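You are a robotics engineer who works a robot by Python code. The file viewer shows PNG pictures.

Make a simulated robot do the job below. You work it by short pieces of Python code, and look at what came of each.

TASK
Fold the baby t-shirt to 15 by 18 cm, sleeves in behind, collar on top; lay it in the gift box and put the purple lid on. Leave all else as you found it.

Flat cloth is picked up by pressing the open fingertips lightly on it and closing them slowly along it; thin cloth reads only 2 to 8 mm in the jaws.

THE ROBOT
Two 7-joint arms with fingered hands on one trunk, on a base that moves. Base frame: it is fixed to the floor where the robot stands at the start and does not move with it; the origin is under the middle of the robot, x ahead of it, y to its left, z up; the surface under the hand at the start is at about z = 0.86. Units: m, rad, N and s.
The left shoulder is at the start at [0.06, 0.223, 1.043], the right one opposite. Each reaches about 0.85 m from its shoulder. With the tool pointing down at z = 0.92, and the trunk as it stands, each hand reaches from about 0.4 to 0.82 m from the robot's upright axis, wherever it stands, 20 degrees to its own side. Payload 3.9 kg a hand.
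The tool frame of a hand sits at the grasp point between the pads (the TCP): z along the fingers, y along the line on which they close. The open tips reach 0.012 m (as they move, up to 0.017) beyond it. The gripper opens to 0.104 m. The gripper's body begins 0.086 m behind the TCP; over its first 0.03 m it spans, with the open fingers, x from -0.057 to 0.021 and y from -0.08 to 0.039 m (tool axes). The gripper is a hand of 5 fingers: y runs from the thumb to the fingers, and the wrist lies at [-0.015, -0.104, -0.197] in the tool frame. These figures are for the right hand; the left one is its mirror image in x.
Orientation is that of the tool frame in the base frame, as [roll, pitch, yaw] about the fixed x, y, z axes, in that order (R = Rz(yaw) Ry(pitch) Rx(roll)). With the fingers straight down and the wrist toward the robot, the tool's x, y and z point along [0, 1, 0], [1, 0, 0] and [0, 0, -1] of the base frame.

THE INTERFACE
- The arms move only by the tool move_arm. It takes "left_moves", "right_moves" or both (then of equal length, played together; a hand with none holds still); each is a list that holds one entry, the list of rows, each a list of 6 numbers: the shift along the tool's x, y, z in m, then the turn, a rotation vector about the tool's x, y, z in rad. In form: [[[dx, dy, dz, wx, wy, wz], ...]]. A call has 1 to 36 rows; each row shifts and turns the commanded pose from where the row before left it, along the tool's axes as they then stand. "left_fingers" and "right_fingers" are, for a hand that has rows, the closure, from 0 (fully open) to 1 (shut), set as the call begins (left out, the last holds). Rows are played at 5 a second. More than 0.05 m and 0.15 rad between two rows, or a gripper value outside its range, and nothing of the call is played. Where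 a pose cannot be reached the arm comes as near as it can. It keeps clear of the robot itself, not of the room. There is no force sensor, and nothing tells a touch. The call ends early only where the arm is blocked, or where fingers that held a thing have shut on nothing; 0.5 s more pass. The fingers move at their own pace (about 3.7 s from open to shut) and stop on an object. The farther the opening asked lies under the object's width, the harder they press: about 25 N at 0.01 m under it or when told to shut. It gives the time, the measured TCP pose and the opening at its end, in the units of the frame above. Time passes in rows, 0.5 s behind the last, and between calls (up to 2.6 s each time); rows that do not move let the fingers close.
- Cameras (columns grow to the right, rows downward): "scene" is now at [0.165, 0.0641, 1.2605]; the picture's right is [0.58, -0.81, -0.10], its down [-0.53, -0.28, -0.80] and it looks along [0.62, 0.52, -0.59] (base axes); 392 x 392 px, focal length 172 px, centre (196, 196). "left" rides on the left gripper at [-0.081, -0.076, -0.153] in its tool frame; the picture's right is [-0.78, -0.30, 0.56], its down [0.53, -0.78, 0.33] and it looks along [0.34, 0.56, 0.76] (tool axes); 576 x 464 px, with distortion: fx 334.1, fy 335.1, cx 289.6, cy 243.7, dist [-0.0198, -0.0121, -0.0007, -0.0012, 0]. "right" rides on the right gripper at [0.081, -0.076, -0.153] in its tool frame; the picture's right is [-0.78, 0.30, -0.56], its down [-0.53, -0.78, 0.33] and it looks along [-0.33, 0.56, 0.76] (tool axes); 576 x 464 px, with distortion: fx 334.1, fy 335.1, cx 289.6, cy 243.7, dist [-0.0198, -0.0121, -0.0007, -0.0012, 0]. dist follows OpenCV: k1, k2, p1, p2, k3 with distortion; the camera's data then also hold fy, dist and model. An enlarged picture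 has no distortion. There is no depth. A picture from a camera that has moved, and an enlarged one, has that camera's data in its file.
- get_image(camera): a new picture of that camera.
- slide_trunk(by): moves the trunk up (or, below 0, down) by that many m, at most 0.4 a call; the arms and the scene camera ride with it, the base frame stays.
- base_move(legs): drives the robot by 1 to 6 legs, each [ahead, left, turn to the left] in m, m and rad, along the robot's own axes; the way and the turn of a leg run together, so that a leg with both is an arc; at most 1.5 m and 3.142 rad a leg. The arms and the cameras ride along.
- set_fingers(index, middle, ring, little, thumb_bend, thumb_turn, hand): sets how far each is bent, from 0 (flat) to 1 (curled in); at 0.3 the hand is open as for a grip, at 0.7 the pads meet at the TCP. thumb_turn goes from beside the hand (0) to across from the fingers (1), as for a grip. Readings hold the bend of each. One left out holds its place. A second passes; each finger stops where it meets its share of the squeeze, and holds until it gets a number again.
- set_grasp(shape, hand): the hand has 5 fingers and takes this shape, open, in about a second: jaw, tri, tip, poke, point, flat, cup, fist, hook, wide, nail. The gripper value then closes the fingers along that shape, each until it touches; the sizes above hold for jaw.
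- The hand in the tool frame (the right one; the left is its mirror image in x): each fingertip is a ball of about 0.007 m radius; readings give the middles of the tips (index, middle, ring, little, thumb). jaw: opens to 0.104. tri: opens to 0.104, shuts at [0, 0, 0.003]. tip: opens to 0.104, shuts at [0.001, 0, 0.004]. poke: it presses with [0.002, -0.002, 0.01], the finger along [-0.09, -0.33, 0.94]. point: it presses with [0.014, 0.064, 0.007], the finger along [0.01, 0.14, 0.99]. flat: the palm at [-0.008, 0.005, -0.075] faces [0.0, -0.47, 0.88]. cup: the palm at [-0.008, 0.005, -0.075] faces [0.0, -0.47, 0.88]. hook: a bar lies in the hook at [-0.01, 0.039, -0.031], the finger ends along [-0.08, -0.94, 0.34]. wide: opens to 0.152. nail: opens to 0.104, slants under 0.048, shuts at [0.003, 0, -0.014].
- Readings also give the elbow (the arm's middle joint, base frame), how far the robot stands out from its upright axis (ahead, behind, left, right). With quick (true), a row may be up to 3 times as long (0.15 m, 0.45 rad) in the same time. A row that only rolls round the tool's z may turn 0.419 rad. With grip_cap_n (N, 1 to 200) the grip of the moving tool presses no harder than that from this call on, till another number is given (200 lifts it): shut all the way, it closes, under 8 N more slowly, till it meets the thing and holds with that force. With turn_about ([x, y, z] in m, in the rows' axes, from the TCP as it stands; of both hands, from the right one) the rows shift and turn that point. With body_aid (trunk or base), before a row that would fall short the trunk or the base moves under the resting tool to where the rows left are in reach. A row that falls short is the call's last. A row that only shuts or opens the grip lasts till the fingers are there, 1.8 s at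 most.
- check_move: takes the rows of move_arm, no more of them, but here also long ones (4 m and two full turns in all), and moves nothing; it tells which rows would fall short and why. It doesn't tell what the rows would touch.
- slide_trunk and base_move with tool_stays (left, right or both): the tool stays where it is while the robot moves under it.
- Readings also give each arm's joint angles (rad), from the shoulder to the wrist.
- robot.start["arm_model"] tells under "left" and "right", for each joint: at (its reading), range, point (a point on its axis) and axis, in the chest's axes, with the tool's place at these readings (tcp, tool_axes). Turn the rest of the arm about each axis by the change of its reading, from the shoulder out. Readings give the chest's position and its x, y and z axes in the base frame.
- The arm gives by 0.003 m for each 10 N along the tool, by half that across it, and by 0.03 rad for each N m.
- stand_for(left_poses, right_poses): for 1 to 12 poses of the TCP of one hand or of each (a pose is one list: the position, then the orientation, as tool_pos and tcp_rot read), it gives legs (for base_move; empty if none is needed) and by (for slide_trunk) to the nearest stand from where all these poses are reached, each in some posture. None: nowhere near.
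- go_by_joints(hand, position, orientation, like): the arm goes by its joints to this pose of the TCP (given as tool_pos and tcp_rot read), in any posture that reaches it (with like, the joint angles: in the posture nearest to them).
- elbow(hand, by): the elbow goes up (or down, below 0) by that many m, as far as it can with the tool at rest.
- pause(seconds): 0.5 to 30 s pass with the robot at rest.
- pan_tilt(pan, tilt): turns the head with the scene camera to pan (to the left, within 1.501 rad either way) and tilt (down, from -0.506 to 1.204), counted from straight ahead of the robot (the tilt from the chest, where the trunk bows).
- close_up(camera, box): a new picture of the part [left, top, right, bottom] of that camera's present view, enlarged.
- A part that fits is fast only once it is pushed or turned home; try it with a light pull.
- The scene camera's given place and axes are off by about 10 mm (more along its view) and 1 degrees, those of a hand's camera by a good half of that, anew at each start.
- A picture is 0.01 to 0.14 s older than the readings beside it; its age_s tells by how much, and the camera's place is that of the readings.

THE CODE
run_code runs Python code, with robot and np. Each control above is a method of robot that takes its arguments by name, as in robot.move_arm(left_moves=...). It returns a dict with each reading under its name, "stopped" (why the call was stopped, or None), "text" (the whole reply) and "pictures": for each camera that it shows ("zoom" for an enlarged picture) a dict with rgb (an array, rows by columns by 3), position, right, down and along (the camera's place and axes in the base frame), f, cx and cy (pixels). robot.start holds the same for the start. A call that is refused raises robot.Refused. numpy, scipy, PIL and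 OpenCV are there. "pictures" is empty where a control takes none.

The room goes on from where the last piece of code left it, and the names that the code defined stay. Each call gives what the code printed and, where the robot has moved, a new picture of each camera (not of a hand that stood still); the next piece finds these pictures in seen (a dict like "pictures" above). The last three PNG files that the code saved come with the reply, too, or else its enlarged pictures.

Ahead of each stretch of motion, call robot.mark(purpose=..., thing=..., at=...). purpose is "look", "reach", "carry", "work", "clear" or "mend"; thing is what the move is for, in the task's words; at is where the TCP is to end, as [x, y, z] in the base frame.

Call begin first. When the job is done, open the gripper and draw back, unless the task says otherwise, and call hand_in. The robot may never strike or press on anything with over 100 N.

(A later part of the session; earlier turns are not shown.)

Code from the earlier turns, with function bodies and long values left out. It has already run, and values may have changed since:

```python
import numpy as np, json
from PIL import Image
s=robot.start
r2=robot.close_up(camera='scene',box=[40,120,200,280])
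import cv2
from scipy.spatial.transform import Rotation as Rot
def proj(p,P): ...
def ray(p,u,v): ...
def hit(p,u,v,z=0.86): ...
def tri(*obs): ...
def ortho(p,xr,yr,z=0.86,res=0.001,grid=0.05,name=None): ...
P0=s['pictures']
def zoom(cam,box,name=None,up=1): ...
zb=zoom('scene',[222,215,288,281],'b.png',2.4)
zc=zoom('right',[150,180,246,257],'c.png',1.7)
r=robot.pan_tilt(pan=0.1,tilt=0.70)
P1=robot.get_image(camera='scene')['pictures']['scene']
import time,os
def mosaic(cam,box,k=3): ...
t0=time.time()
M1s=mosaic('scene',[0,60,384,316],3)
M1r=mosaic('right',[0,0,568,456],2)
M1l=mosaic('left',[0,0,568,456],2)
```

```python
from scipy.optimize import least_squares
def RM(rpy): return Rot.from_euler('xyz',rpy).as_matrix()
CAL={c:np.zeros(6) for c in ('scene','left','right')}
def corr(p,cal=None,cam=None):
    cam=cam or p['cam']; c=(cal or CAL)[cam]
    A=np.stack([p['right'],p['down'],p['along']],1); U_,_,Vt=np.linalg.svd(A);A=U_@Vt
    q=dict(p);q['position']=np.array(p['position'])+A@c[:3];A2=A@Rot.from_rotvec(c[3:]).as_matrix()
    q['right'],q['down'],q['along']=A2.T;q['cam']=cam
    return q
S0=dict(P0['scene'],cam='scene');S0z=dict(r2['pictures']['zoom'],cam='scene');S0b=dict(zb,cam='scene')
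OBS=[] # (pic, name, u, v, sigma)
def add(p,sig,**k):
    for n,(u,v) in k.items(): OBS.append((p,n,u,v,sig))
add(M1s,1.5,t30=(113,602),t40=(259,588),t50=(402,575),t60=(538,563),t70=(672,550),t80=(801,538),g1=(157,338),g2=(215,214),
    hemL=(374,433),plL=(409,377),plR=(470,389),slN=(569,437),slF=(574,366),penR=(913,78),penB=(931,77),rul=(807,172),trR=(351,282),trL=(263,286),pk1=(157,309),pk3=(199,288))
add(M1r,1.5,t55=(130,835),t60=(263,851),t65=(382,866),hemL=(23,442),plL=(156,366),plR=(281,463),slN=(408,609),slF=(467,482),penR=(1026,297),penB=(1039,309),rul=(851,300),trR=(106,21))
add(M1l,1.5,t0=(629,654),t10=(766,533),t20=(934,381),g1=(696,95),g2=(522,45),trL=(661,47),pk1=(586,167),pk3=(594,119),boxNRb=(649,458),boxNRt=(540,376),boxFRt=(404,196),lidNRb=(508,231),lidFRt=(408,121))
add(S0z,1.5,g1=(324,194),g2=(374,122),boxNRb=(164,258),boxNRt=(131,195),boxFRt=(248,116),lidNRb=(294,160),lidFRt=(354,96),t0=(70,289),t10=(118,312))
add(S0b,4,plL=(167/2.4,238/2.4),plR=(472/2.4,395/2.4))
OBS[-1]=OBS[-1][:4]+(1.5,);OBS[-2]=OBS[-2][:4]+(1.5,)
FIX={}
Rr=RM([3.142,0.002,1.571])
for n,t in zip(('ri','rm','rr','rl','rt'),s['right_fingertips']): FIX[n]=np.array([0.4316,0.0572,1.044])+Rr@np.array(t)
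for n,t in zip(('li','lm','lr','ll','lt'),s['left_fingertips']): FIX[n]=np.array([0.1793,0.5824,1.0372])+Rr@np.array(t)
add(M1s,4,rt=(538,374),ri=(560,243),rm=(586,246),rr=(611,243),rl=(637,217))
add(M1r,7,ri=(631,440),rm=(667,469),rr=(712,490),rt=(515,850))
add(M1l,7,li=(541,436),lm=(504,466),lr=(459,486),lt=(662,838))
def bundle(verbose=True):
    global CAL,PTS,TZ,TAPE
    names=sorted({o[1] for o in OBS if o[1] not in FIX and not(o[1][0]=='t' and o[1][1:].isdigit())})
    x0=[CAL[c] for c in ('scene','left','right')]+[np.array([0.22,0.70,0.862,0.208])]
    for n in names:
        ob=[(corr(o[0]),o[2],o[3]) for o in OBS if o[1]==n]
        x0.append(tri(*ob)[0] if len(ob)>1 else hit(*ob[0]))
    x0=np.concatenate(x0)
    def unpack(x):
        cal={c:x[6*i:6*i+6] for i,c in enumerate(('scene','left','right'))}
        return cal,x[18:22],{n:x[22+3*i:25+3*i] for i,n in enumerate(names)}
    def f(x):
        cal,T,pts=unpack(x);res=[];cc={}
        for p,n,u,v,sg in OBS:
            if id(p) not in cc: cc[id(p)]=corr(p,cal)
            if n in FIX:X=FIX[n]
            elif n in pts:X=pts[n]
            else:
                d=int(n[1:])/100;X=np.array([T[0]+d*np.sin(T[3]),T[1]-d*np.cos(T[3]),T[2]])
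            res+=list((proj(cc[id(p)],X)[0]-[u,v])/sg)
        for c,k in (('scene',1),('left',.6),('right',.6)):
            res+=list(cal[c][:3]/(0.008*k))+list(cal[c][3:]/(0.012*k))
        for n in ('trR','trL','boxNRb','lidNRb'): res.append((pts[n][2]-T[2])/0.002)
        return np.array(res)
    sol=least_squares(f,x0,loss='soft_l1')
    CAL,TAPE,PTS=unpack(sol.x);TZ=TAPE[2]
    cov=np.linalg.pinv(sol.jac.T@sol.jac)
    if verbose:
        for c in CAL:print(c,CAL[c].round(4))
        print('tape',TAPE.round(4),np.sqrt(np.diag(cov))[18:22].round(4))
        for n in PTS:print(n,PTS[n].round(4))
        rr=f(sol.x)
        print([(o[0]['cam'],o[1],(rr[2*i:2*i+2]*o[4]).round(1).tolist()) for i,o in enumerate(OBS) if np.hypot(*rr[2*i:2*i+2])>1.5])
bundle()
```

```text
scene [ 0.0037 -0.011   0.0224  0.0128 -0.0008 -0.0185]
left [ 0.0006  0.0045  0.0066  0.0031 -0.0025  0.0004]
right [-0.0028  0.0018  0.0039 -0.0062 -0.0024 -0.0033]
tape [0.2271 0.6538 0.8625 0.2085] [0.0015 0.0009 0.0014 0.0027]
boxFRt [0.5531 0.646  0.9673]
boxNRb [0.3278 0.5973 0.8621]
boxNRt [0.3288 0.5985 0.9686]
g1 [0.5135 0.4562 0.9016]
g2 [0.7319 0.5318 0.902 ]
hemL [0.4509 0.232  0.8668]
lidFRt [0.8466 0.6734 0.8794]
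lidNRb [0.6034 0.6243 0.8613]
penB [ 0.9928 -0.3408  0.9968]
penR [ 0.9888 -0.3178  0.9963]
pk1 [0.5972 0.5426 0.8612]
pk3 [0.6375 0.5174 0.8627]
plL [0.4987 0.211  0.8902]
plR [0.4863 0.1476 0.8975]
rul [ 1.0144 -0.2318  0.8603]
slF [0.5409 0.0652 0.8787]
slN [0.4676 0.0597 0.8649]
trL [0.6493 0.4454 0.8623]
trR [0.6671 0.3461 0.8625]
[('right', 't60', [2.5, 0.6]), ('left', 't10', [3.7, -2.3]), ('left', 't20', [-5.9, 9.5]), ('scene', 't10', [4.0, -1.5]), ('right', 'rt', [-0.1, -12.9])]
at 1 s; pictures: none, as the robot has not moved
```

```python
AM=robot.start['arm_model']
ST={k:v for k,v in r.items() if k not in('pictures','text')} if 'left_tool_pos' in r else dict(s)
def rod(a,t):
    K=np.array([[0,-a[2],a[1]],[a[2],0,-a[0]],[-a[1],a[0],0]]);return np.eye(3)+np.sin(t)*K+(1-np.cos(t))*K@K
_AM={h:dict(at=np.array(AM[h]['at']),pt=np.array(AM[h]['point']),ax=np.array(AM[h]['axis'])/np.linalg.norm(AM[h]['axis'],axis=1)[:,None],tcp=np.array(AM[h]['tcp']),R=np.array(AM[h]['tool_axes']).T,rg=np.array(AM[h]['range'])) for h in AM}
def fk(h,q,chest=None):
    m=_AM[h];cp,cR=chest or (np.array(ST['chest position']),np.array(ST['chest axes']).T)
    R=cR.copy();t=cp.copy();pts=[];axs=[]
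    for i in range(7):
        pts.append(R@m['pt'][i]+t);axs.append(R@m['ax'][i])
        Ri=rod(m['ax'][i],q[i]-m['at'][i]);t=t+R@(m['pt'][i]-Ri@m['pt'][i]);R=R@Ri
    return R@m['tcp']+t,R@m['R'],np.array(pts),np.array(axs)
def ik(h,p,R,q0,chest=None,it=80,marg=0.05):
    m=_AM[h];q=np.array(q0,float);lo=m['rg'][:,0]+marg;hi=m['rg'][:,1]-marg
    for k in range(it):
        pp,RR,pts,axs=fk(h,q,chest)
        e=np.concatenate([p-pp,0.3*Rot.from_matrix(R@RR.T).as_rotvec()])
        if np.linalg.norm(e)<3e-4:break
        J=np.concatenate([np.cross(axs,pp-pts).T,0.3*axs.T]);free=np.ones(7,bool)
        for _ in range(3):
            Jf=J*free;dq=Jf.T@np.linalg.solve(Jf@Jf.T+2e-4*np.eye(6),e)
            bad=((q+dq>hi)&(q>=hi-1e-6))|((q+dq<lo)&(q<=lo+1e-6))
            if not (bad&free).any():break
            free&=~bad
        dq*=min(1,0.25/(np.abs(dq).max()+1e-9));q=np.clip(q+dq,lo,hi)
    return q,np.linalg.norm(e)
R0=np.array([[0,1,0],[1,0,0],[0,0,-1.]])
def Rz(d):return Rot.from_euler('z',d,degrees=True).as_matrix()
def TR(yaw=0,pitch=0,roll=0):
    """yaw deg: tool y heading (0 = ahead, + left); pitch>0: fingers point toward tool y (wrist lower); roll>0: fingers point toward tool x"""
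    return Rz(yaw)@R0@Rot.from_euler('x',-pitch,degrees=True).as_matrix()@Rot.from_euler('y',roll,degrees=True).as_matrix()
for h in('left','right'):
    print(h,fk(h,ST[h+'_joint angles'])[0],ST[h+'_tool_pos'],fk(h,ST[h+'_joint angles'])[2].round(3).tolist())
def reachmap(h,R,z=0.875,dz=0,xs=np.arange(0.75,0.29,-0.05),ys=np.arange(0.45,-0.16,-0.1)):
    ch=(np.array(ST['chest position'])+[0,0,dz],np.array(ST['chest axes']).T)
    q0=np.array(s['right_joint angles'])*( [1,1,1,1,1,1,1] if h=='right' else [1,1,1,1,1,1,1])
    out=[]
    for x in xs:
        row=''
        for y in ys:
            best=9
            for q00 in SEEDS[h]:
                q,e=ik(h,np.array([x,y,z]),R,q00,ch,it=50);best=min(best,e)
                if e<1e-3:break
            row+=' o' if best<1e-3 else ' .'
        out.append('%.2f'%x+row)
    return out
qr=np.array(s['right_joint angles']);ql=np.array(s['left_joint angles'])
print(np.array(AM['left']['axis']).round(2)[:2],np.array(AM['right']['axis']).round(2)[:2])
# mirror test
for sg in [(1,1,-1,1,-1,-1,-1),(1,1,-1,1,-1,1,-1),(1,1,1,1,1,1,1)]:
    a=fk('left',qr*np.array(sg));print(sg,a[0].round(3),a[1].round(2).tolist())
```

```text
left [0.17980443 0.57967785 1.0389464 ] [0.1793, 0.5824, 1.0372] [[0.061, 0.153, 1.043], [0.06, 0.223, 1.043], [-0.006, 0.295, 1.048], [-0.149, 0.475, 1.071], [-0.084, 0.525, 1.126], [0.075, 0.595, 1.236], [0.108, 0.595, 1.192]]
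right [0.43201373 0.05472634 1.04471996] [0.4316, 0.0572, 1.044] [[0.061, -0.154, 1.043], [0.06, -0.223, 1.043], [0.144, -0.241, 1.092], [0.341, -0.261, 1.21], [0.348, -0.165, 1.227], [0.328, 0.04, 1.242], [0.361, 0.04, 1.198]]
[[ 0.   -1.   -0.  ]
 [-0.1  -0.    0.99]] [[ 0.   -1.   -0.  ]
 [ 0.65  0.   -0.76]]
(1, 1, -1, 1, -1, -1, -1) [0.087 0.528 1.347] [[0.48, 0.27, -0.83], [-0.88, 0.18, -0.45], [0.03, 0.95, 0.32]]
(1, 1, -1, 1, -1, 1, -1) [0.34  0.567 0.991] [[-0.3, 0.95, 0.03], [0.94, 0.3, -0.18], [-0.18, -0.03, -0.98]]
(1, 1, 1, 1, 1, 1, 1) [ 0.432 -0.055  1.044] [[0.0, 1.0, -0.0], [1.0, -0.0, -0.0], [-0.0, -0.0, -1.0]]
at 1 s; pictures: none, as the robot has not moved
```

```python
SEEDS={'right':[qr,np.array([1.5,0.9,-1.2,1.9,-1.3,1.2,-0.5]),np.array([0.6,0.5,-0.5,1.6,-0.5,0.6,0.])],
       'left':[ql,np.array([2.278,0.178,-1.457,1.798,1.48,-1.686,1.608]),np.array([1.5,0.9,-1.2,1.9,1.8,-1.2,2.6])]}
t0=time.time()
for h,yaws in(('right',(-30,12,57,102,135)),('left',(57,12,-33,-78,-110))):
    maps=[reachmap(h,TR(y)) for y in yaws]
    print(h,yaws,'columns y=.45...-.15')
    for rows in zip(*maps):print('   '.join(rows))
print(time.time()-t0)
help(robot.check_move)
```

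```text
right (-30, 12, 57, 102, 135) columns y=.45...-.15
0.75 . . . . . o o   0.75 . . . . . o o   0.75 . . . . . . .   0.75 . . . . . . .   0.75 . . . . . . .
0.70 . . . . o o o   0.70 . . . . o o o   0.70 . . . . o o o   0.70 . . . . . . .   0.70 . . . . . . .
0.65 . . . . o o o   0.65 . . . o o o o   0.65 . . . o o o o   0.65 . . . . . o o   0.65 . . . . . . .
0.60 . . . . o o o   0.60 . . . o o o o   0.60 . . . o o o o   0.60 . . . . o o o   0.60 . . . . . . o
0.55 . . . o o o o   0.55 . . . o o o o   0.55 . . o o o o o   0.55 . . . o o o o   0.55 . . . . o o o
0.50 . . . o o o o   0.50 . . . o o o o   0.50 . . o o o o o   0.50 . . o o o o o   0.50 . . . o o o o
0.45 . . . o o o o   0.45 . . . o o o o   0.45 . . o o o o o   0.45 . . o o o o o   0.45 . . . o o o o
0.40 . . . o o o o   0.40 . . . o o o .   0.40 . . o o o o o   0.40 . . o o o o o   0.40 . . . o o o o
0.35 . . . o o o .   0.35 . . . o o . .   0.35 . . o o o o o   0.35 . . o o o o o   0.35 . . o o o o o
0.30 . . . . o o .   0.30 . . . o o . .   0.30 . . o o o . .   0.30 . . o o o o o   0.30 . . o o o o o
left (57, 12, -33, -78, -110) columns y=.45...-.15
0.75 . o o . . . .   0.75 o o o o o . .   0.75 . . o o o . .   0.75 . . . . . . .   0.75 . . . . . . .
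0.70 o o o o o . .   0.70 o o o o o o .   0.70 . o o o o o .   0.70 . . . . . . .   0.70 . . . . . . .
0.65 o o o o o . .   0.65 o o o o o o .   0.65 o o o o o o o   0.65 . o o o o o .   0.65 . . . . . . .
0.60 o o o o o o .   0.60 o o o o o o o   0.60 o o o o o o o   0.60 o o o o o o o   0.60 . o o o o o .
0.55 o o o o o o .   0.55 o o o o o o o   0.55 o o o o o o o   0.55 o o o o o o o   0.55 o o o o o o o
0.50 o o o o o o .   0.50 o o o o o o o   0.50 o o o o o o o   0.50 o o o o o o o   0.50 o o o o o o o
0.45 o o o o o o .   0.45 o o o o o o o   0.45 o o o o o o o   0.45 o o o o o o o   0.45 o o o o o o o
0.40 o o o o o o .   0.40 o o . o o o o   0.40 o o o o o o o   0.40 o o o o o o o   0.40 o o o o o o o
0.35 o . . o o o .   0.35 o . . . o o o   0.35 o o . . . o o   0.35 o o o o o o o   0.35 o o o o o o o
0.30 . . . . o o .   0.30 o . . . . o o   0.30 o o . . . o o   0.30 o o o . . o o   0.30 o o o o o o o
13.250128746032715
Help on function call in module __main__:

call(**given)
at 1 s; pictures: none, as the robot has not moved
```

```python
TH=float(TAPE[3]);RT=Rz(np.degrees(TH))
def B(u,v,z=None):
    if z is None: z=TZ
    return RT@np.array([u,v,z],float)
def T(p): return (RT.T@np.array(p,float))
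def warpT(p,ur,vr,z,res):
    us=np.arange(ur[1],ur[0]+1e-9,-res);vs=np.arange(vr[1],vr[0]+1e-9,-res)
    U,V=np.meshgrid(us,vs,indexing='ij');Z=np.broadcast_to(z,U.shape)
    uv=proj(p,np.stack([U.ravel(),V.ravel(),Z.ravel()],-1)@RT.T).reshape(U.shape+(2,))
    uv=np.nan_to_num(uv,nan=-100).astype(np.float32)-0.5
    return np.ascontiguousarray(cv2.remap(p['rgb'],uv[...,0],uv[...,1],cv2.INTER_LINEAR))
def gridT(im,ur,vr,res,grid=0.05,a=0.3):
    ov=im.copy();us=np.arange(np.ceil(ur[0]/grid-1e-9)*grid,ur[1],grid);vs=np.arange(np.ceil(vr[0]/grid-1e-9)*grid,vr[1],grid)
    for x in us: rr=int(round((ur[1]-x)/res));cv2.line(ov,(0,rr),(im.shape[1],rr),(255,255,0),1)
    for y in vs: c=int(round((vr[1]-y)/res));cv2.line(ov,(c,0),(c,im.shape[0]),(255,255,0),1)
    im=cv2.addWeighted(ov,a,im,1-a,0)
    for x in us: cv2.putText(im,'%.2f'%x,(2,int(round((ur[1]-x)/res))-2),0,0.42,(255,0,0),1)
    for y in vs: cv2.putText(im,'%.2f'%y,(int(round((vr[1]-y)/res))+2,12),0,0.42,(255,0,0),1)
    return im
def top(p,ur,vr,z=None,res=0.0006,grid=0.05,name=None):
    im=warpT(corr(p),ur,vr,TZ+0.004 if z is None else z,res)
    if grid: im=gridT(im,ur,vr,res,grid)
    if name: Image.fromarray(im).save(name)
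    return im
def sweep(pics,ur,vr,zs,res=0.0007,win=7):
    pics=[corr(p) for p in pics];sc=[]
    for z in zs:
        gs=[]
        for p in pics:
            g=warpT(p,ur,vr,z,res).astype(np.float32)[...,1];g=np.log(g+15)
            gs.append(cv2.GaussianBlur(g,(0,0),1.2)-cv2.GaussianBlur(g,(0,0),5))
        tot=0;n=0
        for i in range(len(gs)):
            for j in range(i):
                G=lambda a:cv2.GaussianBlur(a,(0,0),win)
                tot=tot+G(gs[i]*gs[j])/np.sqrt(G(gs[i]**2)*G(gs[j]**2)+1e-10);n+=1
        sc.append(tot/n)
    sc=np.array(sc);return np.array(zs)[sc.argmax(0)],sc.max(0)
def showH(Hh,conf,base,ur,vr,res,hmax=0.06,th=0.45,step=0.02):
    col=cv2.applyColorMap(np.clip((Hh-TZ)/hmax*255,0,255).astype(np.uint8),cv2.COLORMAP_JET)[...,::-1]
    im=np.where((conf>th)[...,None],(0.5*col+0.5*base),base).astype(np.uint8);im=np.ascontiguousarray(im)
    k=int(round(step/res))
    for i in range(k//2,im.shape[0],k):
        for j in range(k//2,im.shape[1],k):
            if conf[i,j]>th: cv2.putText(im,'%d'%round((Hh[i,j]-TZ)*1000),(j-7,i+4),0,0.38,(255,255,255),1)
    return gridT(im,ur,vr,res)
Zs=mosaic('scene',[112,148,200,212],6);Zr=mosaic('right',[0,96,240,312],3)
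ur,vr=(0.43,0.72),(-0.08,0.2);res=0.0004
Hh,cf=sweep([Zs,Zr],ur,vr,np.arange(TZ,TZ+0.065,0.0015),res=res,win=10)
Hs=cv2.medianBlur(Hh.astype(np.float32),5)
base=warpT(corr(Zr),ur,vr,TZ+0.02,res)
Image.fromarray(showH(Hs,cf,base,ur,vr,res,step=0.014)).save('a.png')
top(Zr,ur,vr,z=TZ+0.02,res=res,name='b.png');Image.fromarray(Zs['rgb']).resize((1056,768),Image.LANCZOS).save('c.png')
print('base front',T(hit(corr(dict(P1,cam='scene')),196,325,0.2)),T(hit(corr(dict(P1,cam='scene')),196,325,0.3)))
for n in PTS: print(n,T(PTS[n]).round(3))
```

```text
base front [ 0.2590054  -0.03200742  0.2       ] [ 0.25260562 -0.03177214  0.3       ]
boxFRt [0.675 0.517 0.967]
boxNRb [0.444 0.516 0.862]
boxNRt [0.446 0.517 0.969]
g1 [0.597 0.34  0.902]
g2 [0.826 0.369 0.902]
hemL [0.489 0.134 0.867]
lidFRt [0.968 0.484 0.879]
lidNRb [0.72  0.486 0.861]
penB [ 0.901 -0.539  0.997]
penR [ 0.902 -0.516  0.996]
pk1 [0.697 0.407 0.861]
pk3 [0.731 0.374 0.863]
plL [0.532 0.103 0.89 ]
plR [0.506 0.044 0.898]
rul [ 0.944 -0.437  0.86 ]
slF [ 0.543 -0.048  0.879]
slN [ 0.47  -0.038  0.865]
trL [0.727 0.301 0.862]
trR [0.724 0.2   0.863]
at 1 s; pictures: a.png, b.png, c.png
```

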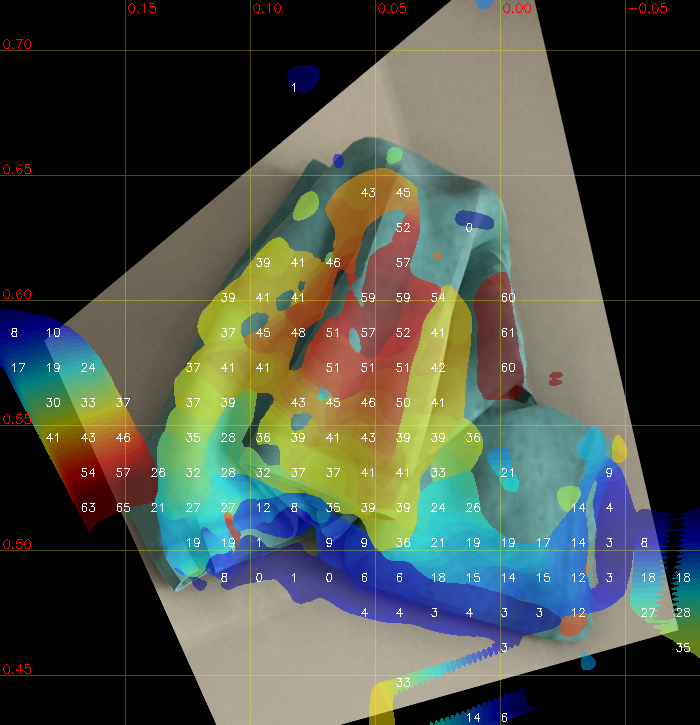

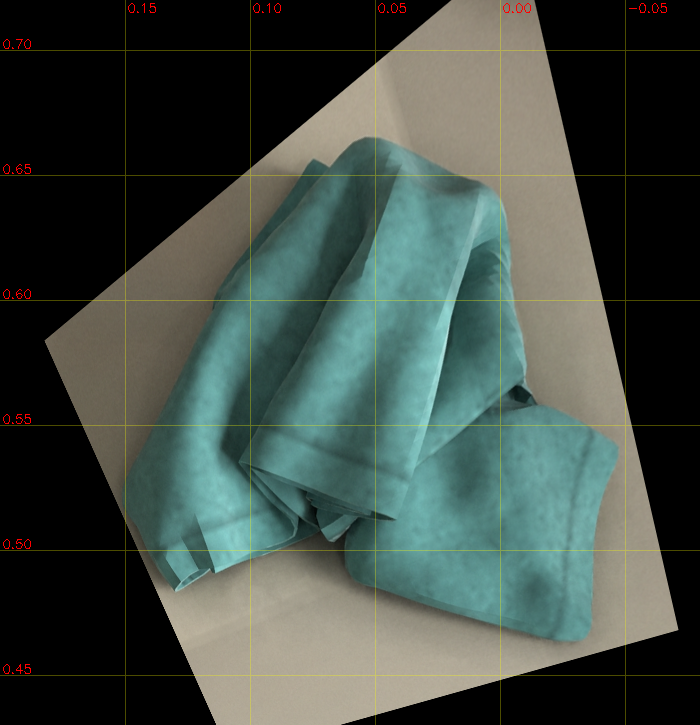

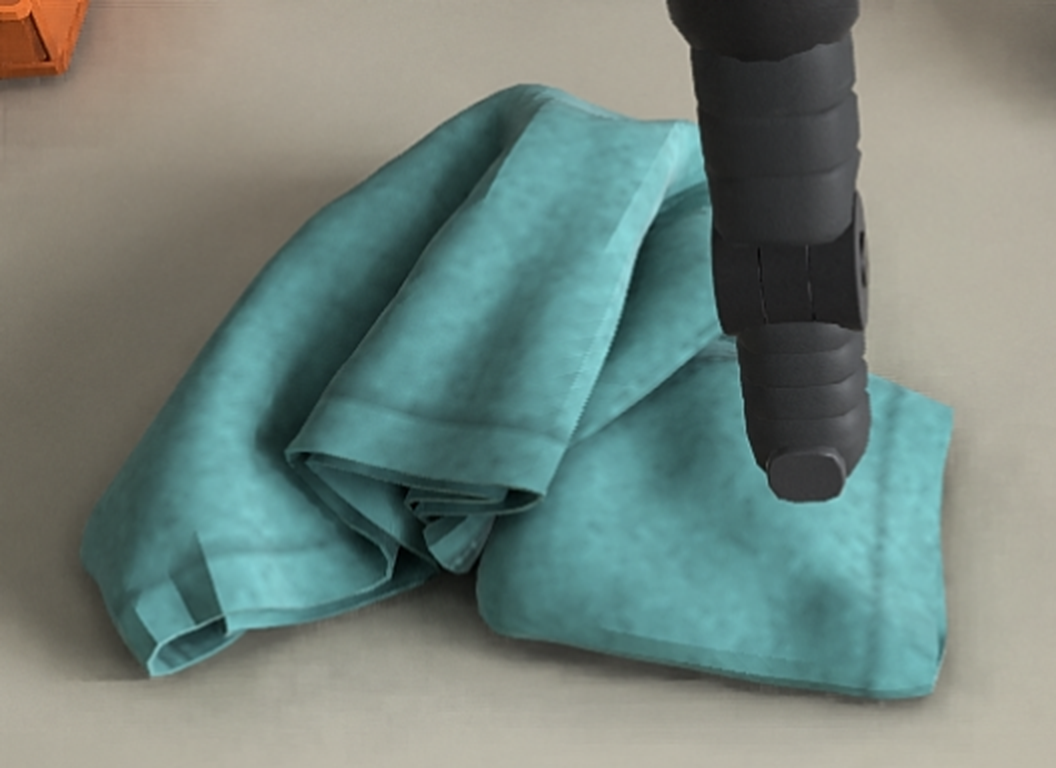

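```python
from scipy.spatial.transform import Slerp
from scipy.interpolate import PchipInterpolator
CMD={}
def upd(r,sync=()):
    global ST
    ST={k:v for k,v in r.items() if k not in('pictures','text')}
    for h in sync: CMD[h]=(np.array(ST[h+'_tool_pos']),RM(ST[h+'_tcp_rot']))
def W(u,v,h,yaw=0,pitch=0,roll=0):
    """pose from table coordinates; h is the height over the table"""
    return (B(u,v,TZ+h),RT@TR(yaw,pitch,roll))
def angs(R):
    M=R0.T@RT.T@R  # = Rz(-yaw) Rx(-pitch) Ry(roll)
    a=Rot.from_matrix(M).as_euler('ZXY',degrees=True);return np.array([-a[0],-a[1],a[2]])
def uvh(p): q=T(p);return np.array([q[0],q[1],q[2]-TZ])
def cur(h): return np.concatenate([uvh(CMD[h][0]),angs(CMD[h][1])])
def show():
    for h in('left','right'):
        p=np.array(ST[h+'_tool_pos']);R=RM(ST[h+'_tcp_rot'])
        print(h,'uvh',uvh(p).round(4),'ang',angs(R).round(1),'err',(T(p-CMD[h][0])*1000).round(1),'w',ST[h+'_gripper_width'],ST[h+'_shape'],'q',ST[h+'_joint angles'],'elbow',uvh(ST[h+'_elbow']).round(3))
    print('stopped',ST.get('stopped'),'clock',ST['clock'],'chest',uvh(ST['chest position']).round(3))
def tips(h):
    p=np.array(ST[h+'_tool_pos']);R=RM(ST[h+'_tcp_rot'])
    return np.array([uvh(p+R@np.array(t)) for t in ST[h+'_fingertips']])
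def path(h,wps,n,ease=True,knots=None):
    """n poses through waypoints [u,v,h,yaw,pitch,roll], from the commanded pose"""
    Pw=np.array([cur(h)]+[np.array(w,float) for w in wps])
    if knots is None:
        d=np.maximum(np.linalg.norm(np.diff(Pw[:,:3],axis=0),axis=1),np.linalg.norm(np.diff(Pw[:,3:],axis=0),axis=1)*0.0045)+1e-6
        knots=np.concatenate([[0],np.cumsum(d)])/d.sum()
    t=np.arange(1,n+1)/n
    if ease: t=0.45*t+0.55*(0.5-0.5*np.cos(np.pi*t))
    return PchipInterpolator(knots,Pw)(np.clip(t,0,1))
def torows(h,pl):
    p,R=CMD[h];rows=[]
    for w in pl:
        p2,R2=W(*w);rows.append([float(x) for x in np.concatenate([R.T@(p2-p),Rot.from_matrix(R.T@R2).as_rotvec()])]);p,R=p2,R2
    return rows
def mkargs(L,Rr_):
    a={}
    if L is not None:a['left_moves']=[torows('left',L)]
    if Rr_ is not None:a['right_moves']=[torows('right',Rr_)]
    for k,v in a.items():
        m=np.array(v[0]);a_,b_=np.linalg.norm(m[:,:3],axis=1).max(),np.linalg.norm(m[:,3:],axis=1).max()
        if a_>0.05 or b_>0.15:print('!! big row',k,a_,b_)
    return a
def check(L=None,R=None):
    r=robot.check_move(**mkargs(L,R));print(r['text']);return r
PIC={}
def move(L=None,R=None,lf=None,rf=None,**kw):
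    a=mkargs(L,R)
    if lf is not None:a['left_fingers']=float(lf)
    if rf is not None:a['right_fingers']=float(rf)
    r=robot.move_arm(**a,**kw);upd(r)
    if L is not None:CMD['left']=W(*L[-1])
    if R is not None:CMD['right']=W(*R[-1])
    for c,p in r['pictures'].items():PIC[c]=dict(p,cam=c)
    extra=[l for l in r['text'].split('\n') if not any(l.startswith(k) for k in ST)]
    if extra:print(extra)
    show();return r
def mark(purpose,thing,w): robot.mark(purpose=purpose,thing=thing,at=[float(x) for x in B(w[0],w[1],TZ+w[2]).round(4)])
robot.mark(purpose='reach',thing='baby t-shirt',at=[0.405,0.195,1.044])
r=robot.base_move(legs=[[0.0,0.05,TH+0.003]]);upd(r,('left','right'));print(r['text']);show()
```

```text
clock: 3.2
left_tool_pos: [0.0474, 0.6556, 1.0376]
left_tcp_rot: [-3.142, 0.002, 1.784]
left_gripper_width: 0.1037
left_shape: jaw
left_bend: [0.3, 0.3, 0.3, 0.3, 0.3, 0.97]
left_fingertips: [[-0.0062, 0.0575, 0.0029], [0.0104, 0.0592, 0.0036], [0.0292, 0.0603, 0.0011], [0.0427, 0.0574, -0.0193], [0.0004, -0.0593, 0.0017]]
left_joint angles: [1.676, 2.316, -0.916, 1.819, 2.039, -1.532, -0.347]
left_elbow: [-0.251, 0.482, 1.071]
right_tool_pos: [0.4046, 0.1952, 1.0441]
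right_tcp_rot: [3.142, 0.002, 1.782]
right_gripper_width: 0.1037
right_shape: jaw
right_bend: [0.3, 0.3, 0.3, 0.3, 0.3, 0.97]
right_fingertips: [[0.0055, 0.0586, 0.0023], [-0.0106, 0.0582, 0.0045], [-0.0286, 0.0596, 0.0004], [-0.0431, 0.0571, -0.0199], [-0.0001, -0.0587, 0.002]]
right_joint angles: [2.278, 0.178, -1.457, 1.798, -1.662, 1.686, -1.534]
right_elbow: [0.383, -0.135, 1.21]
trunk travel left (down, up): [-0.169, 0.223]
robot x, y, heading: [-0.0034, 0.0472, 0.213]
stands out: [0.51, 0.43, 0.64, 0.31]
chest position: [0.0145, 0.0555, 1.0499]
chest axes: [[0.9624, 0.2069, -0.176], [-0.2105, 0.9776, -0.0019], [0.1717, 0.0389, 0.9844]]
head pan, tilt: [0.099, 0.702]
left uvh [0.1821 0.6316 0.1751] ang [ 0.3  0.  -0.1] err [0. 0. 0.] w 0.1037 jaw q [1.676, 2.316, -0.916, 1.819, 2.039, -1.532, -0.347] elbow [-0.146  0.524  0.209]
right uvh [0.4362 0.1072 0.1816] ang [ 0.2 -0.  -0.1] err [0. 0. 0.] w 0.1037 jaw q [2.278, 0.178, -1.457, 1.798, -1.662, 1.686, -1.534] elbow [ 0.347 -0.211  0.348]
stopped None clock 3.2 chest [0.026 0.051 0.187]
at 3 s; pictures: scene, right, left
```

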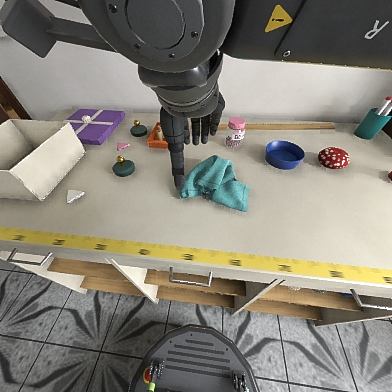

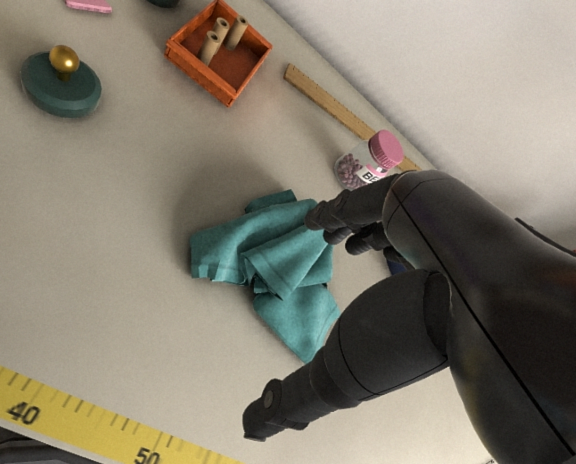

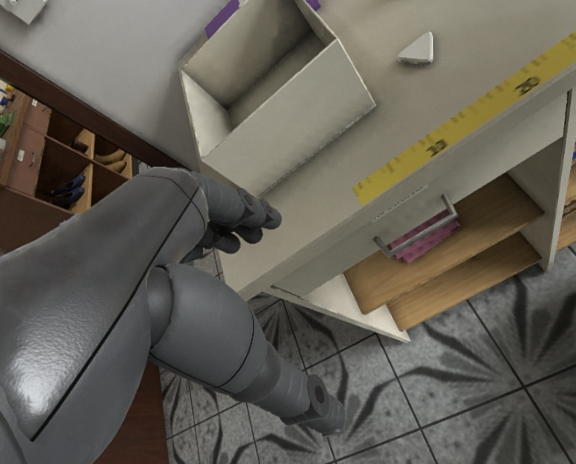

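```python
M2s=mosaic('scene',[0,90,384,282],3)
M2r=mosaic('right',[0,0,568,456],2)
M2l=mosaic('left',[144,0,576,228],3)
Z2r=mosaic('right',[180,180,340,320],6)
Image.fromarray(M2s['rgb']).save('a.png');Image.fromarray(Z2r['rgb']).save('b.png');Image.fromarray(M2l['rgb']).save('c.png')
for nm,m in(('s',M2s),('r',M2r),('l',M2l)):
    print(nm,{n:proj(corr(m),PTS[n])[0].round(0).tolist() for n in PTS})
```

```text
s {'boxFRt': [207.0, 99.0], 'boxNRb': [123.0, 333.0], 'boxNRt': [26.0, 243.0], 'g1': [361.0, 207.0], 'g2': [410.0, 97.0], 'hemL': [546.0, 328.0], 'lidFRt': [373.0, 63.0], 'lidNRb': [299.0, 165.0], 'penB': [1192.0, 25.0], 'penR': [1168.0, 24.0], 'pk1': [352.0, 180.0], 'pk3': [388.0, 165.0], 'plL': [585.0, 279.0], 'plR': [650.0, 299.0], 'rul': [1005.0, 115.0], 'slF': [749.0, 293.0], 'slN': [741.0, 364.0], 'trL': [444.0, 170.0], 'trR': [524.0, 177.0]}
r {'boxFRt': [-229.0, -503.0], 'boxNRb': [-877.0, 12.0], 'boxNRt': [-1608.0, -569.0], 'g1': [121.0, 109.0], 'g2': [324.0, -96.0], 'hemL': [383.0, 557.0], 'lidFRt': [272.0, -257.0], 'lidNRb': [-1.0, -144.0], 'penB': [1178.0, 521.0], 'penR': [1166.0, 508.0], 'pk1': [119.0, -10.0], 'pk3': [215.0, 11.0], 'plL': [485.0, 508.0], 'plR': [565.0, 601.0], 'rul': [985.0, 479.0], 'slF': [682.0, 627.0], 'slN': [626.0, 735.0], 'trL': [324.0, 104.0], 'trR': [457.0, 216.0]}
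l {'boxFRt': [401.0, -101.0], 'boxNRb': [701.0, 312.0], 'boxNRt': [583.0, 107.0], 'g1': [873.0, -237.0], 'g2': [602.0, -292.0], 'hemL': [1695.0, -605.0], 'lidFRt': [398.0, -151.0], 'lidNRb': [533.0, 10.0], 'penB': [3768.0, -4526.0], 'penR': [3559.0, -4270.0], 'pk1': [670.0, -90.0], 'pk3': [695.0, -163.0], 'plL': [1707.0, -810.0], 'plR': [2080.0, -1092.0], 'rul': [2300.0, -2101.0], 'slF': [2321.0, -1329.0], 'slN': [2615.0, -1283.0], 'trL': [823.0, -281.0], 'trR': [1022.0, -469.0]}
at 3 s; pictures: a.png, b.png, c.png
```

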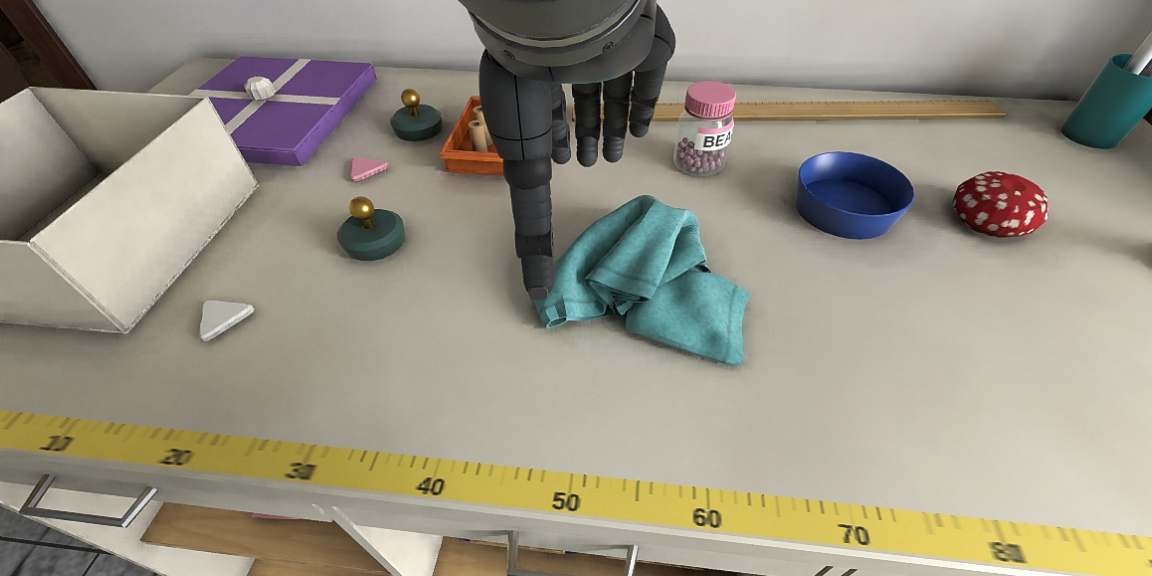

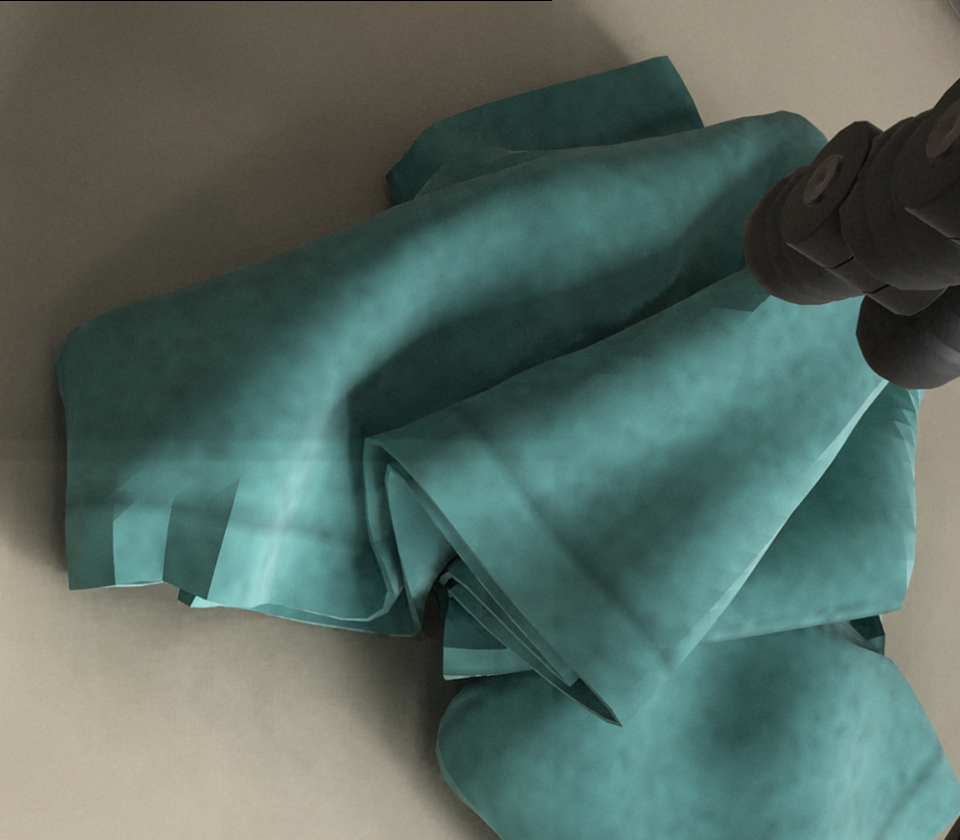

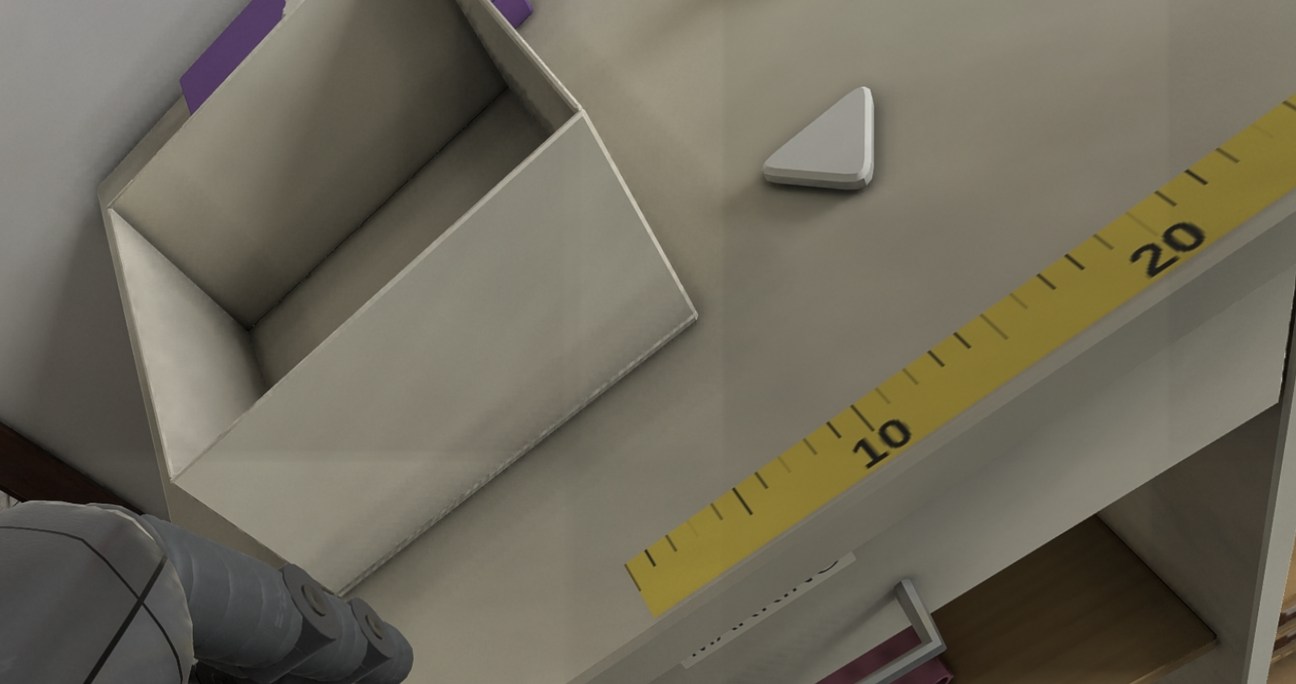

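```python
OBS[:]=[o for o in OBS if not(o[0] is M1l and o[1]=='t20')]
add(M2s,1.5,t10=(70,419),t20=(188,431),t30=(310,445),t40=(438,459),t50=(572,473),t60=(709,488),t70=(851,504),t80=(996,520),g1=(361,208),g2=(410,97),boxFRt=(208,97),boxNRb=(125,334),boxNRt=(29,243),boxFLt=(30,87),lidFRt=(373,63),lidNRb=(301,166),lidFLt=(241,56),hemL=(548,328),plL=(587,279),plR=(650,299),slN=(740,365),trL=(447,172),rul=(1005,117))
add(M2l,1.5,t0=(624,566),t10=(851,405),t20=(1156,191),boxNRb=(698,318),boxNRt=(582,111),boxFLt=(107,208),boxNLt=(171,481))
add(Z2r,3,hemL=(69,588),plL=(364,438),plR=(622,726))
add(dict(seen['right'],cam='right'),1,g1=(64,59),trR=(229,109))
bundle()
print('theta',TAPE[3],TH,'TZ',TZ)
for n in PTS: print(n,uvh(PTS[n]).round(3))
c=corr(M2l);zt=PTS['boxNRt'][2]
print('NL',uvh(hit(c,171,481,zt)),'FL',uvh(hit(c,107,208,zt)))
c=corr(M2s)
print('jar cap',uvh(tri((c,711,90),(corr(M1r),539,77))[0]))
print('bowl',[uvh(hit(c,*p,TZ)).round(3) for p in [(855,238),(799,205)]],'cushion',uvh(hit(c,1005,238,TZ+0.005)),'weight',uvh(hit(c,404,240,TZ+0.005)))
print('edge',uvh(hit(c,700,540,TZ)),uvh(hit(c,400,507,TZ)))
```

```text
scene [ 0.0028 -0.0112  0.0217  0.0117  0.001  -0.0198]
left [ 0.001   0.0032  0.0036  0.0011 -0.0004  0.0038]
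right [-0.0031  0.0015  0.0035 -0.0084 -0.0009 -0.0032]
tape [0.2255 0.6538 0.8633 0.2104] [0.0013 0.0008 0.0012 0.0022]
boxFLt [0.5123 0.8446 0.968 ]
boxFRt [0.5524 0.6433 0.968 ]
boxNLt [0.4007 0.8859 0.8853]
boxNRb [0.3273 0.5963 0.8607]
boxNRt [0.3289 0.5968 0.9683]
g1 [0.5107 0.4536 0.9031]
g2 [0.728  0.5285 0.9033]
hemL [0.4509 0.2318 0.8665]
lidFLt [0.8091 0.8914 0.8753]
lidFRt [0.8427 0.6695 0.8804]
lidNRb [0.6023 0.6214 0.8613]
penB [ 0.9877 -0.3388  0.9985]
penR [ 0.9837 -0.3158  0.998 ]
pk1 [0.5945 0.5397 0.8623]
pk3 [0.6344 0.5144 0.8639]
plL [0.5003 0.2117 0.887 ]
plR [0.4848 0.1469 0.8995]
rul [ 1.01   -0.231   0.8619]
slF [0.54   0.065  0.8794]
slN [0.467  0.0597 0.8649]
trL [0.6464 0.4423 0.8629]
trR [0.6651 0.3442 0.8638]
[('left', 't0', [-1.0, 2.6]), ('scene', 't10', [2.5, -1.8]), ('right', 'rt', [0.6, -14.4]), ('scene', 't10', [2.8, 0.5]), ('scene', 't20', [2.4, 1.2]), ('scene', 't30', [2.5, 0.5]), ('scene', 't80', [3.4, 0.0]), ('scene', 'plL', [-2.0, 1.1]), ('left', 't10', [4.2, -3.0]), ('left', 't20', [-23.9, 15.1]), ('right', 'plL', [4.6, -0.3])]
theta 0.2104025274323441 0.20853775919333886 TZ 0.86328077085567
boxFLt [0.676 0.72  0.105]
boxFRt [0.674 0.515 0.105]
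boxNLt [0.575 0.784 0.022]
boxNRb [ 0.444  0.516 -0.003]
boxNRt [0.445 0.516 0.105]
g1 [0.594 0.338 0.04 ]
g2 [0.822 0.366 0.04 ]
hemL [0.489 0.133 0.003]
lidFLt [0.976 0.705 0.012]
lidFRt [0.963 0.481 0.017]
lidNRb [ 0.718  0.483 -0.002]
penB [ 0.896 -0.536  0.135]
penR [ 0.897 -0.513  0.135]
pk1 [ 0.693  0.405 -0.001]
pk3 [0.727 0.372 0.001]
plL [0.533 0.104 0.024]
plR [0.505 0.043 0.036]
rul [ 0.94  -0.435 -0.001]
slF [ 0.542 -0.048  0.016]
slN [ 0.469 -0.038  0.002]
trL [ 0.724  0.299 -0.   ]
trR [0.722 0.199 0.001]
NL [0.44553077 0.71983757 0.10501062] FL [0.67579297 0.72019197 0.10501062]
jar cap [ 0.75868537 -0.00508037  0.09921923]
bowl [array([ 0.652, -0.172,  0.   ]), array([ 0.703, -0.121,  0.   ])] cushion [ 0.66306826 -0.32494007  0.005     ] weight [0.58867826 0.30166253 0.005     ]
edge [ 0.32020625 -0.00037141  0.        ] [0.31856165 0.20972778 0.        ]
at 3 s; pictures: none, as the robot has not moved
```

```python
OBS[:]=[o for o in OBS if not(o[0] is M2l and o[1] in('t20','boxNLt'))]
bundle(False);print(TZ)
n=17
L=path('left',[[0.40,0.36,0.17,-20,0,0],[0.495,0.135,0.085,-30,0,0]],n)
Rr_=path('right',[[0.44,-0.02,0.18,25,0,0],[0.46,-0.10,0.15,50,0,0]],n,knots=[0,0.45,1])
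c=check(L,Rr_)
```

```text
0.8622669848421811
every row is in reach
left fingertips at the last pose, as now bent (base frame): [[0.51, 0.21, 0.944], [0.516, 0.226, 0.943], [0.522, 0.242, 0.947], [0.524, 0.257, 0.966], [0.401, 0.252, 0.945]]
right fingertips at the last pose, as now bent (base frame): [[0.493, 0.051, 1.009], [0.509, 0.044, 1.008], [0.524, 0.036, 1.012], [0.536, 0.027, 1.031], [0.444, -0.055, 1.01]]
at 3 s; pictures: scene
```

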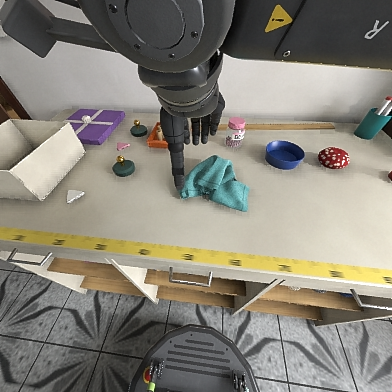

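```python
mark('reach','baby t-shirt (left hem corner)',L[-1])
r=move(L,Rr_,lf=0.5,rf=0.6)
for h in('left','right'):print(h,ST[h+'_fingertips'],ST[h+'_bend']);print(tips(h).round(4))
```

```text
left uvh [0.4954 0.1337 0.0846] ang [-30.2  -0.1   0.1] err [ 0.4 -1.3 -0.4] w 0.0521 jaw q [1.494, 0.6, -0.902, 2.025, 1.138, -1.653, 0.681] elbow [0.338 0.446 0.123]
right uvh [ 0.4604 -0.101   0.1496] ang [49.9 -0.   0. ] err [ 0.4 -1.  -0.4] w 0.0415 jaw q [1.958, 0.965, -1.258, 1.995, -1.395, 1.325, -2.909] elbow [ 0.263 -0.432  0.23 ]
stopped None clock 7.8 chest [0.028 0.049 0.188]
left [[-0.005, 0.0339, 0.0041], [0.0112, 0.0331, 0.0047], [0.0274, 0.0337, 0.0002], [0.0418, 0.0359, -0.0132], [-0.0003, -0.034, 0.0027]] [0.5, 0.5, 0.5, 0.5, 0.5, 1.0]
[[0.5222 0.1124 0.0805]
 [0.5297 0.1268 0.0799]
 [0.5383 0.1405 0.0844]
 [0.5475 0.1518 0.0979]
 [0.4659 0.1506 0.082 ]]
right [[0.0053, 0.0283, 0.0042], [-0.0112, 0.0288, 0.0031], [-0.0272, 0.0294, 0.0], [-0.0431, 0.0304, -0.0119], [-0.0002, -0.0281, 0.0033]] [0.54, 0.54, 0.54, 0.54, 0.55, 1.0]
[[ 0.4745 -0.0759  0.1454]
 [ 0.4875 -0.0862  0.1465]
 [ 0.5001 -0.096   0.1496]
 [ 0.5129 -0.1055  0.1615]
 [ 0.4424 -0.1226  0.1463]]
at 8 s; pictures: scene, right, left
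```

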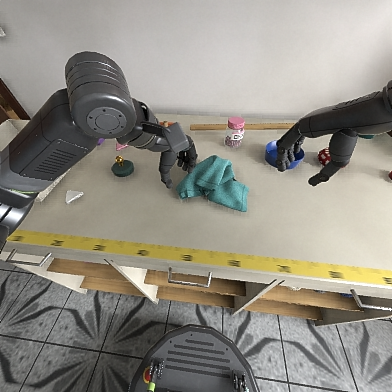

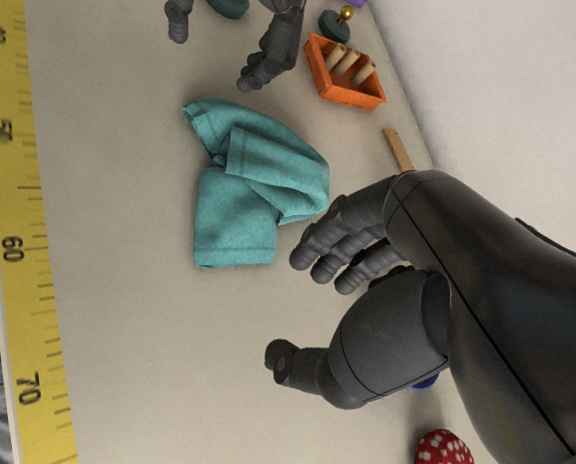

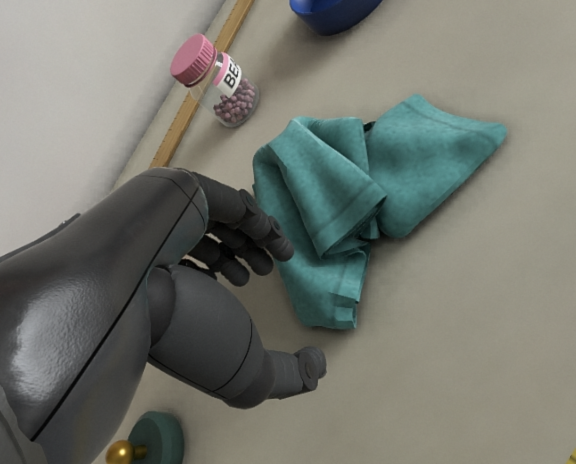

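```python
Z3l=mosaic('left',[240,90,440,340],4);Z3r=mosaic('right',[170,85,340,280],5);Z3s=mosaic('scene',[140,130,270,225],6)
for n,m in(('a',Z3l),('b',Z3r),('c',Z3s)):Image.fromarray(m['rgb']).save(n+'.png')
for nm,m in(('l',Z3l),('r',Z3r),('s',Z3s)):
    print(nm,{n:proj(corr(m),PTS[n])[0].round(0).tolist() for n in ('hemL','plL','plR','slN','slF')})
    print([proj(corr(m),B(t[0],t[1],TZ+t[2]))[0].round(0).tolist() for t in tips('left')])
```

```text
l {'hemL': [467.0, 950.0], 'plL': [325.0, 670.0], 'plR': [594.0, 416.0], 'slN': [1084.0, 158.0], 'slF': [711.0, 6.0]}
[[168.0, 644.0], [92.0, 704.0], [-3.0, 746.0], [-132.0, 759.0], [290.0, 1090.0]]
r {'hemL': [46.0, 125.0], 'plL': [303.0, 214.0], 'plR': [272.0, 428.0], 'slN': [125.0, 904.0], 'slF': [497.0, 884.0]}
[[364.0, -11.0], [379.0, -65.0], [410.0, -130.0], [469.0, -218.0], [29.0, -271.0]]
s {'hemL': [247.0, 418.0], 'plL': [325.0, 321.0], 'plR': [455.0, 359.0], 'slN': [637.0, 491.0], 'slF': [655.0, 346.0]}
[[298.0, 243.0], [266.0, 230.0], [237.0, 206.0], [211.0, 164.0], [177.0, 331.0]]
at 8 s; pictures: a.png, b.png, c.png
```

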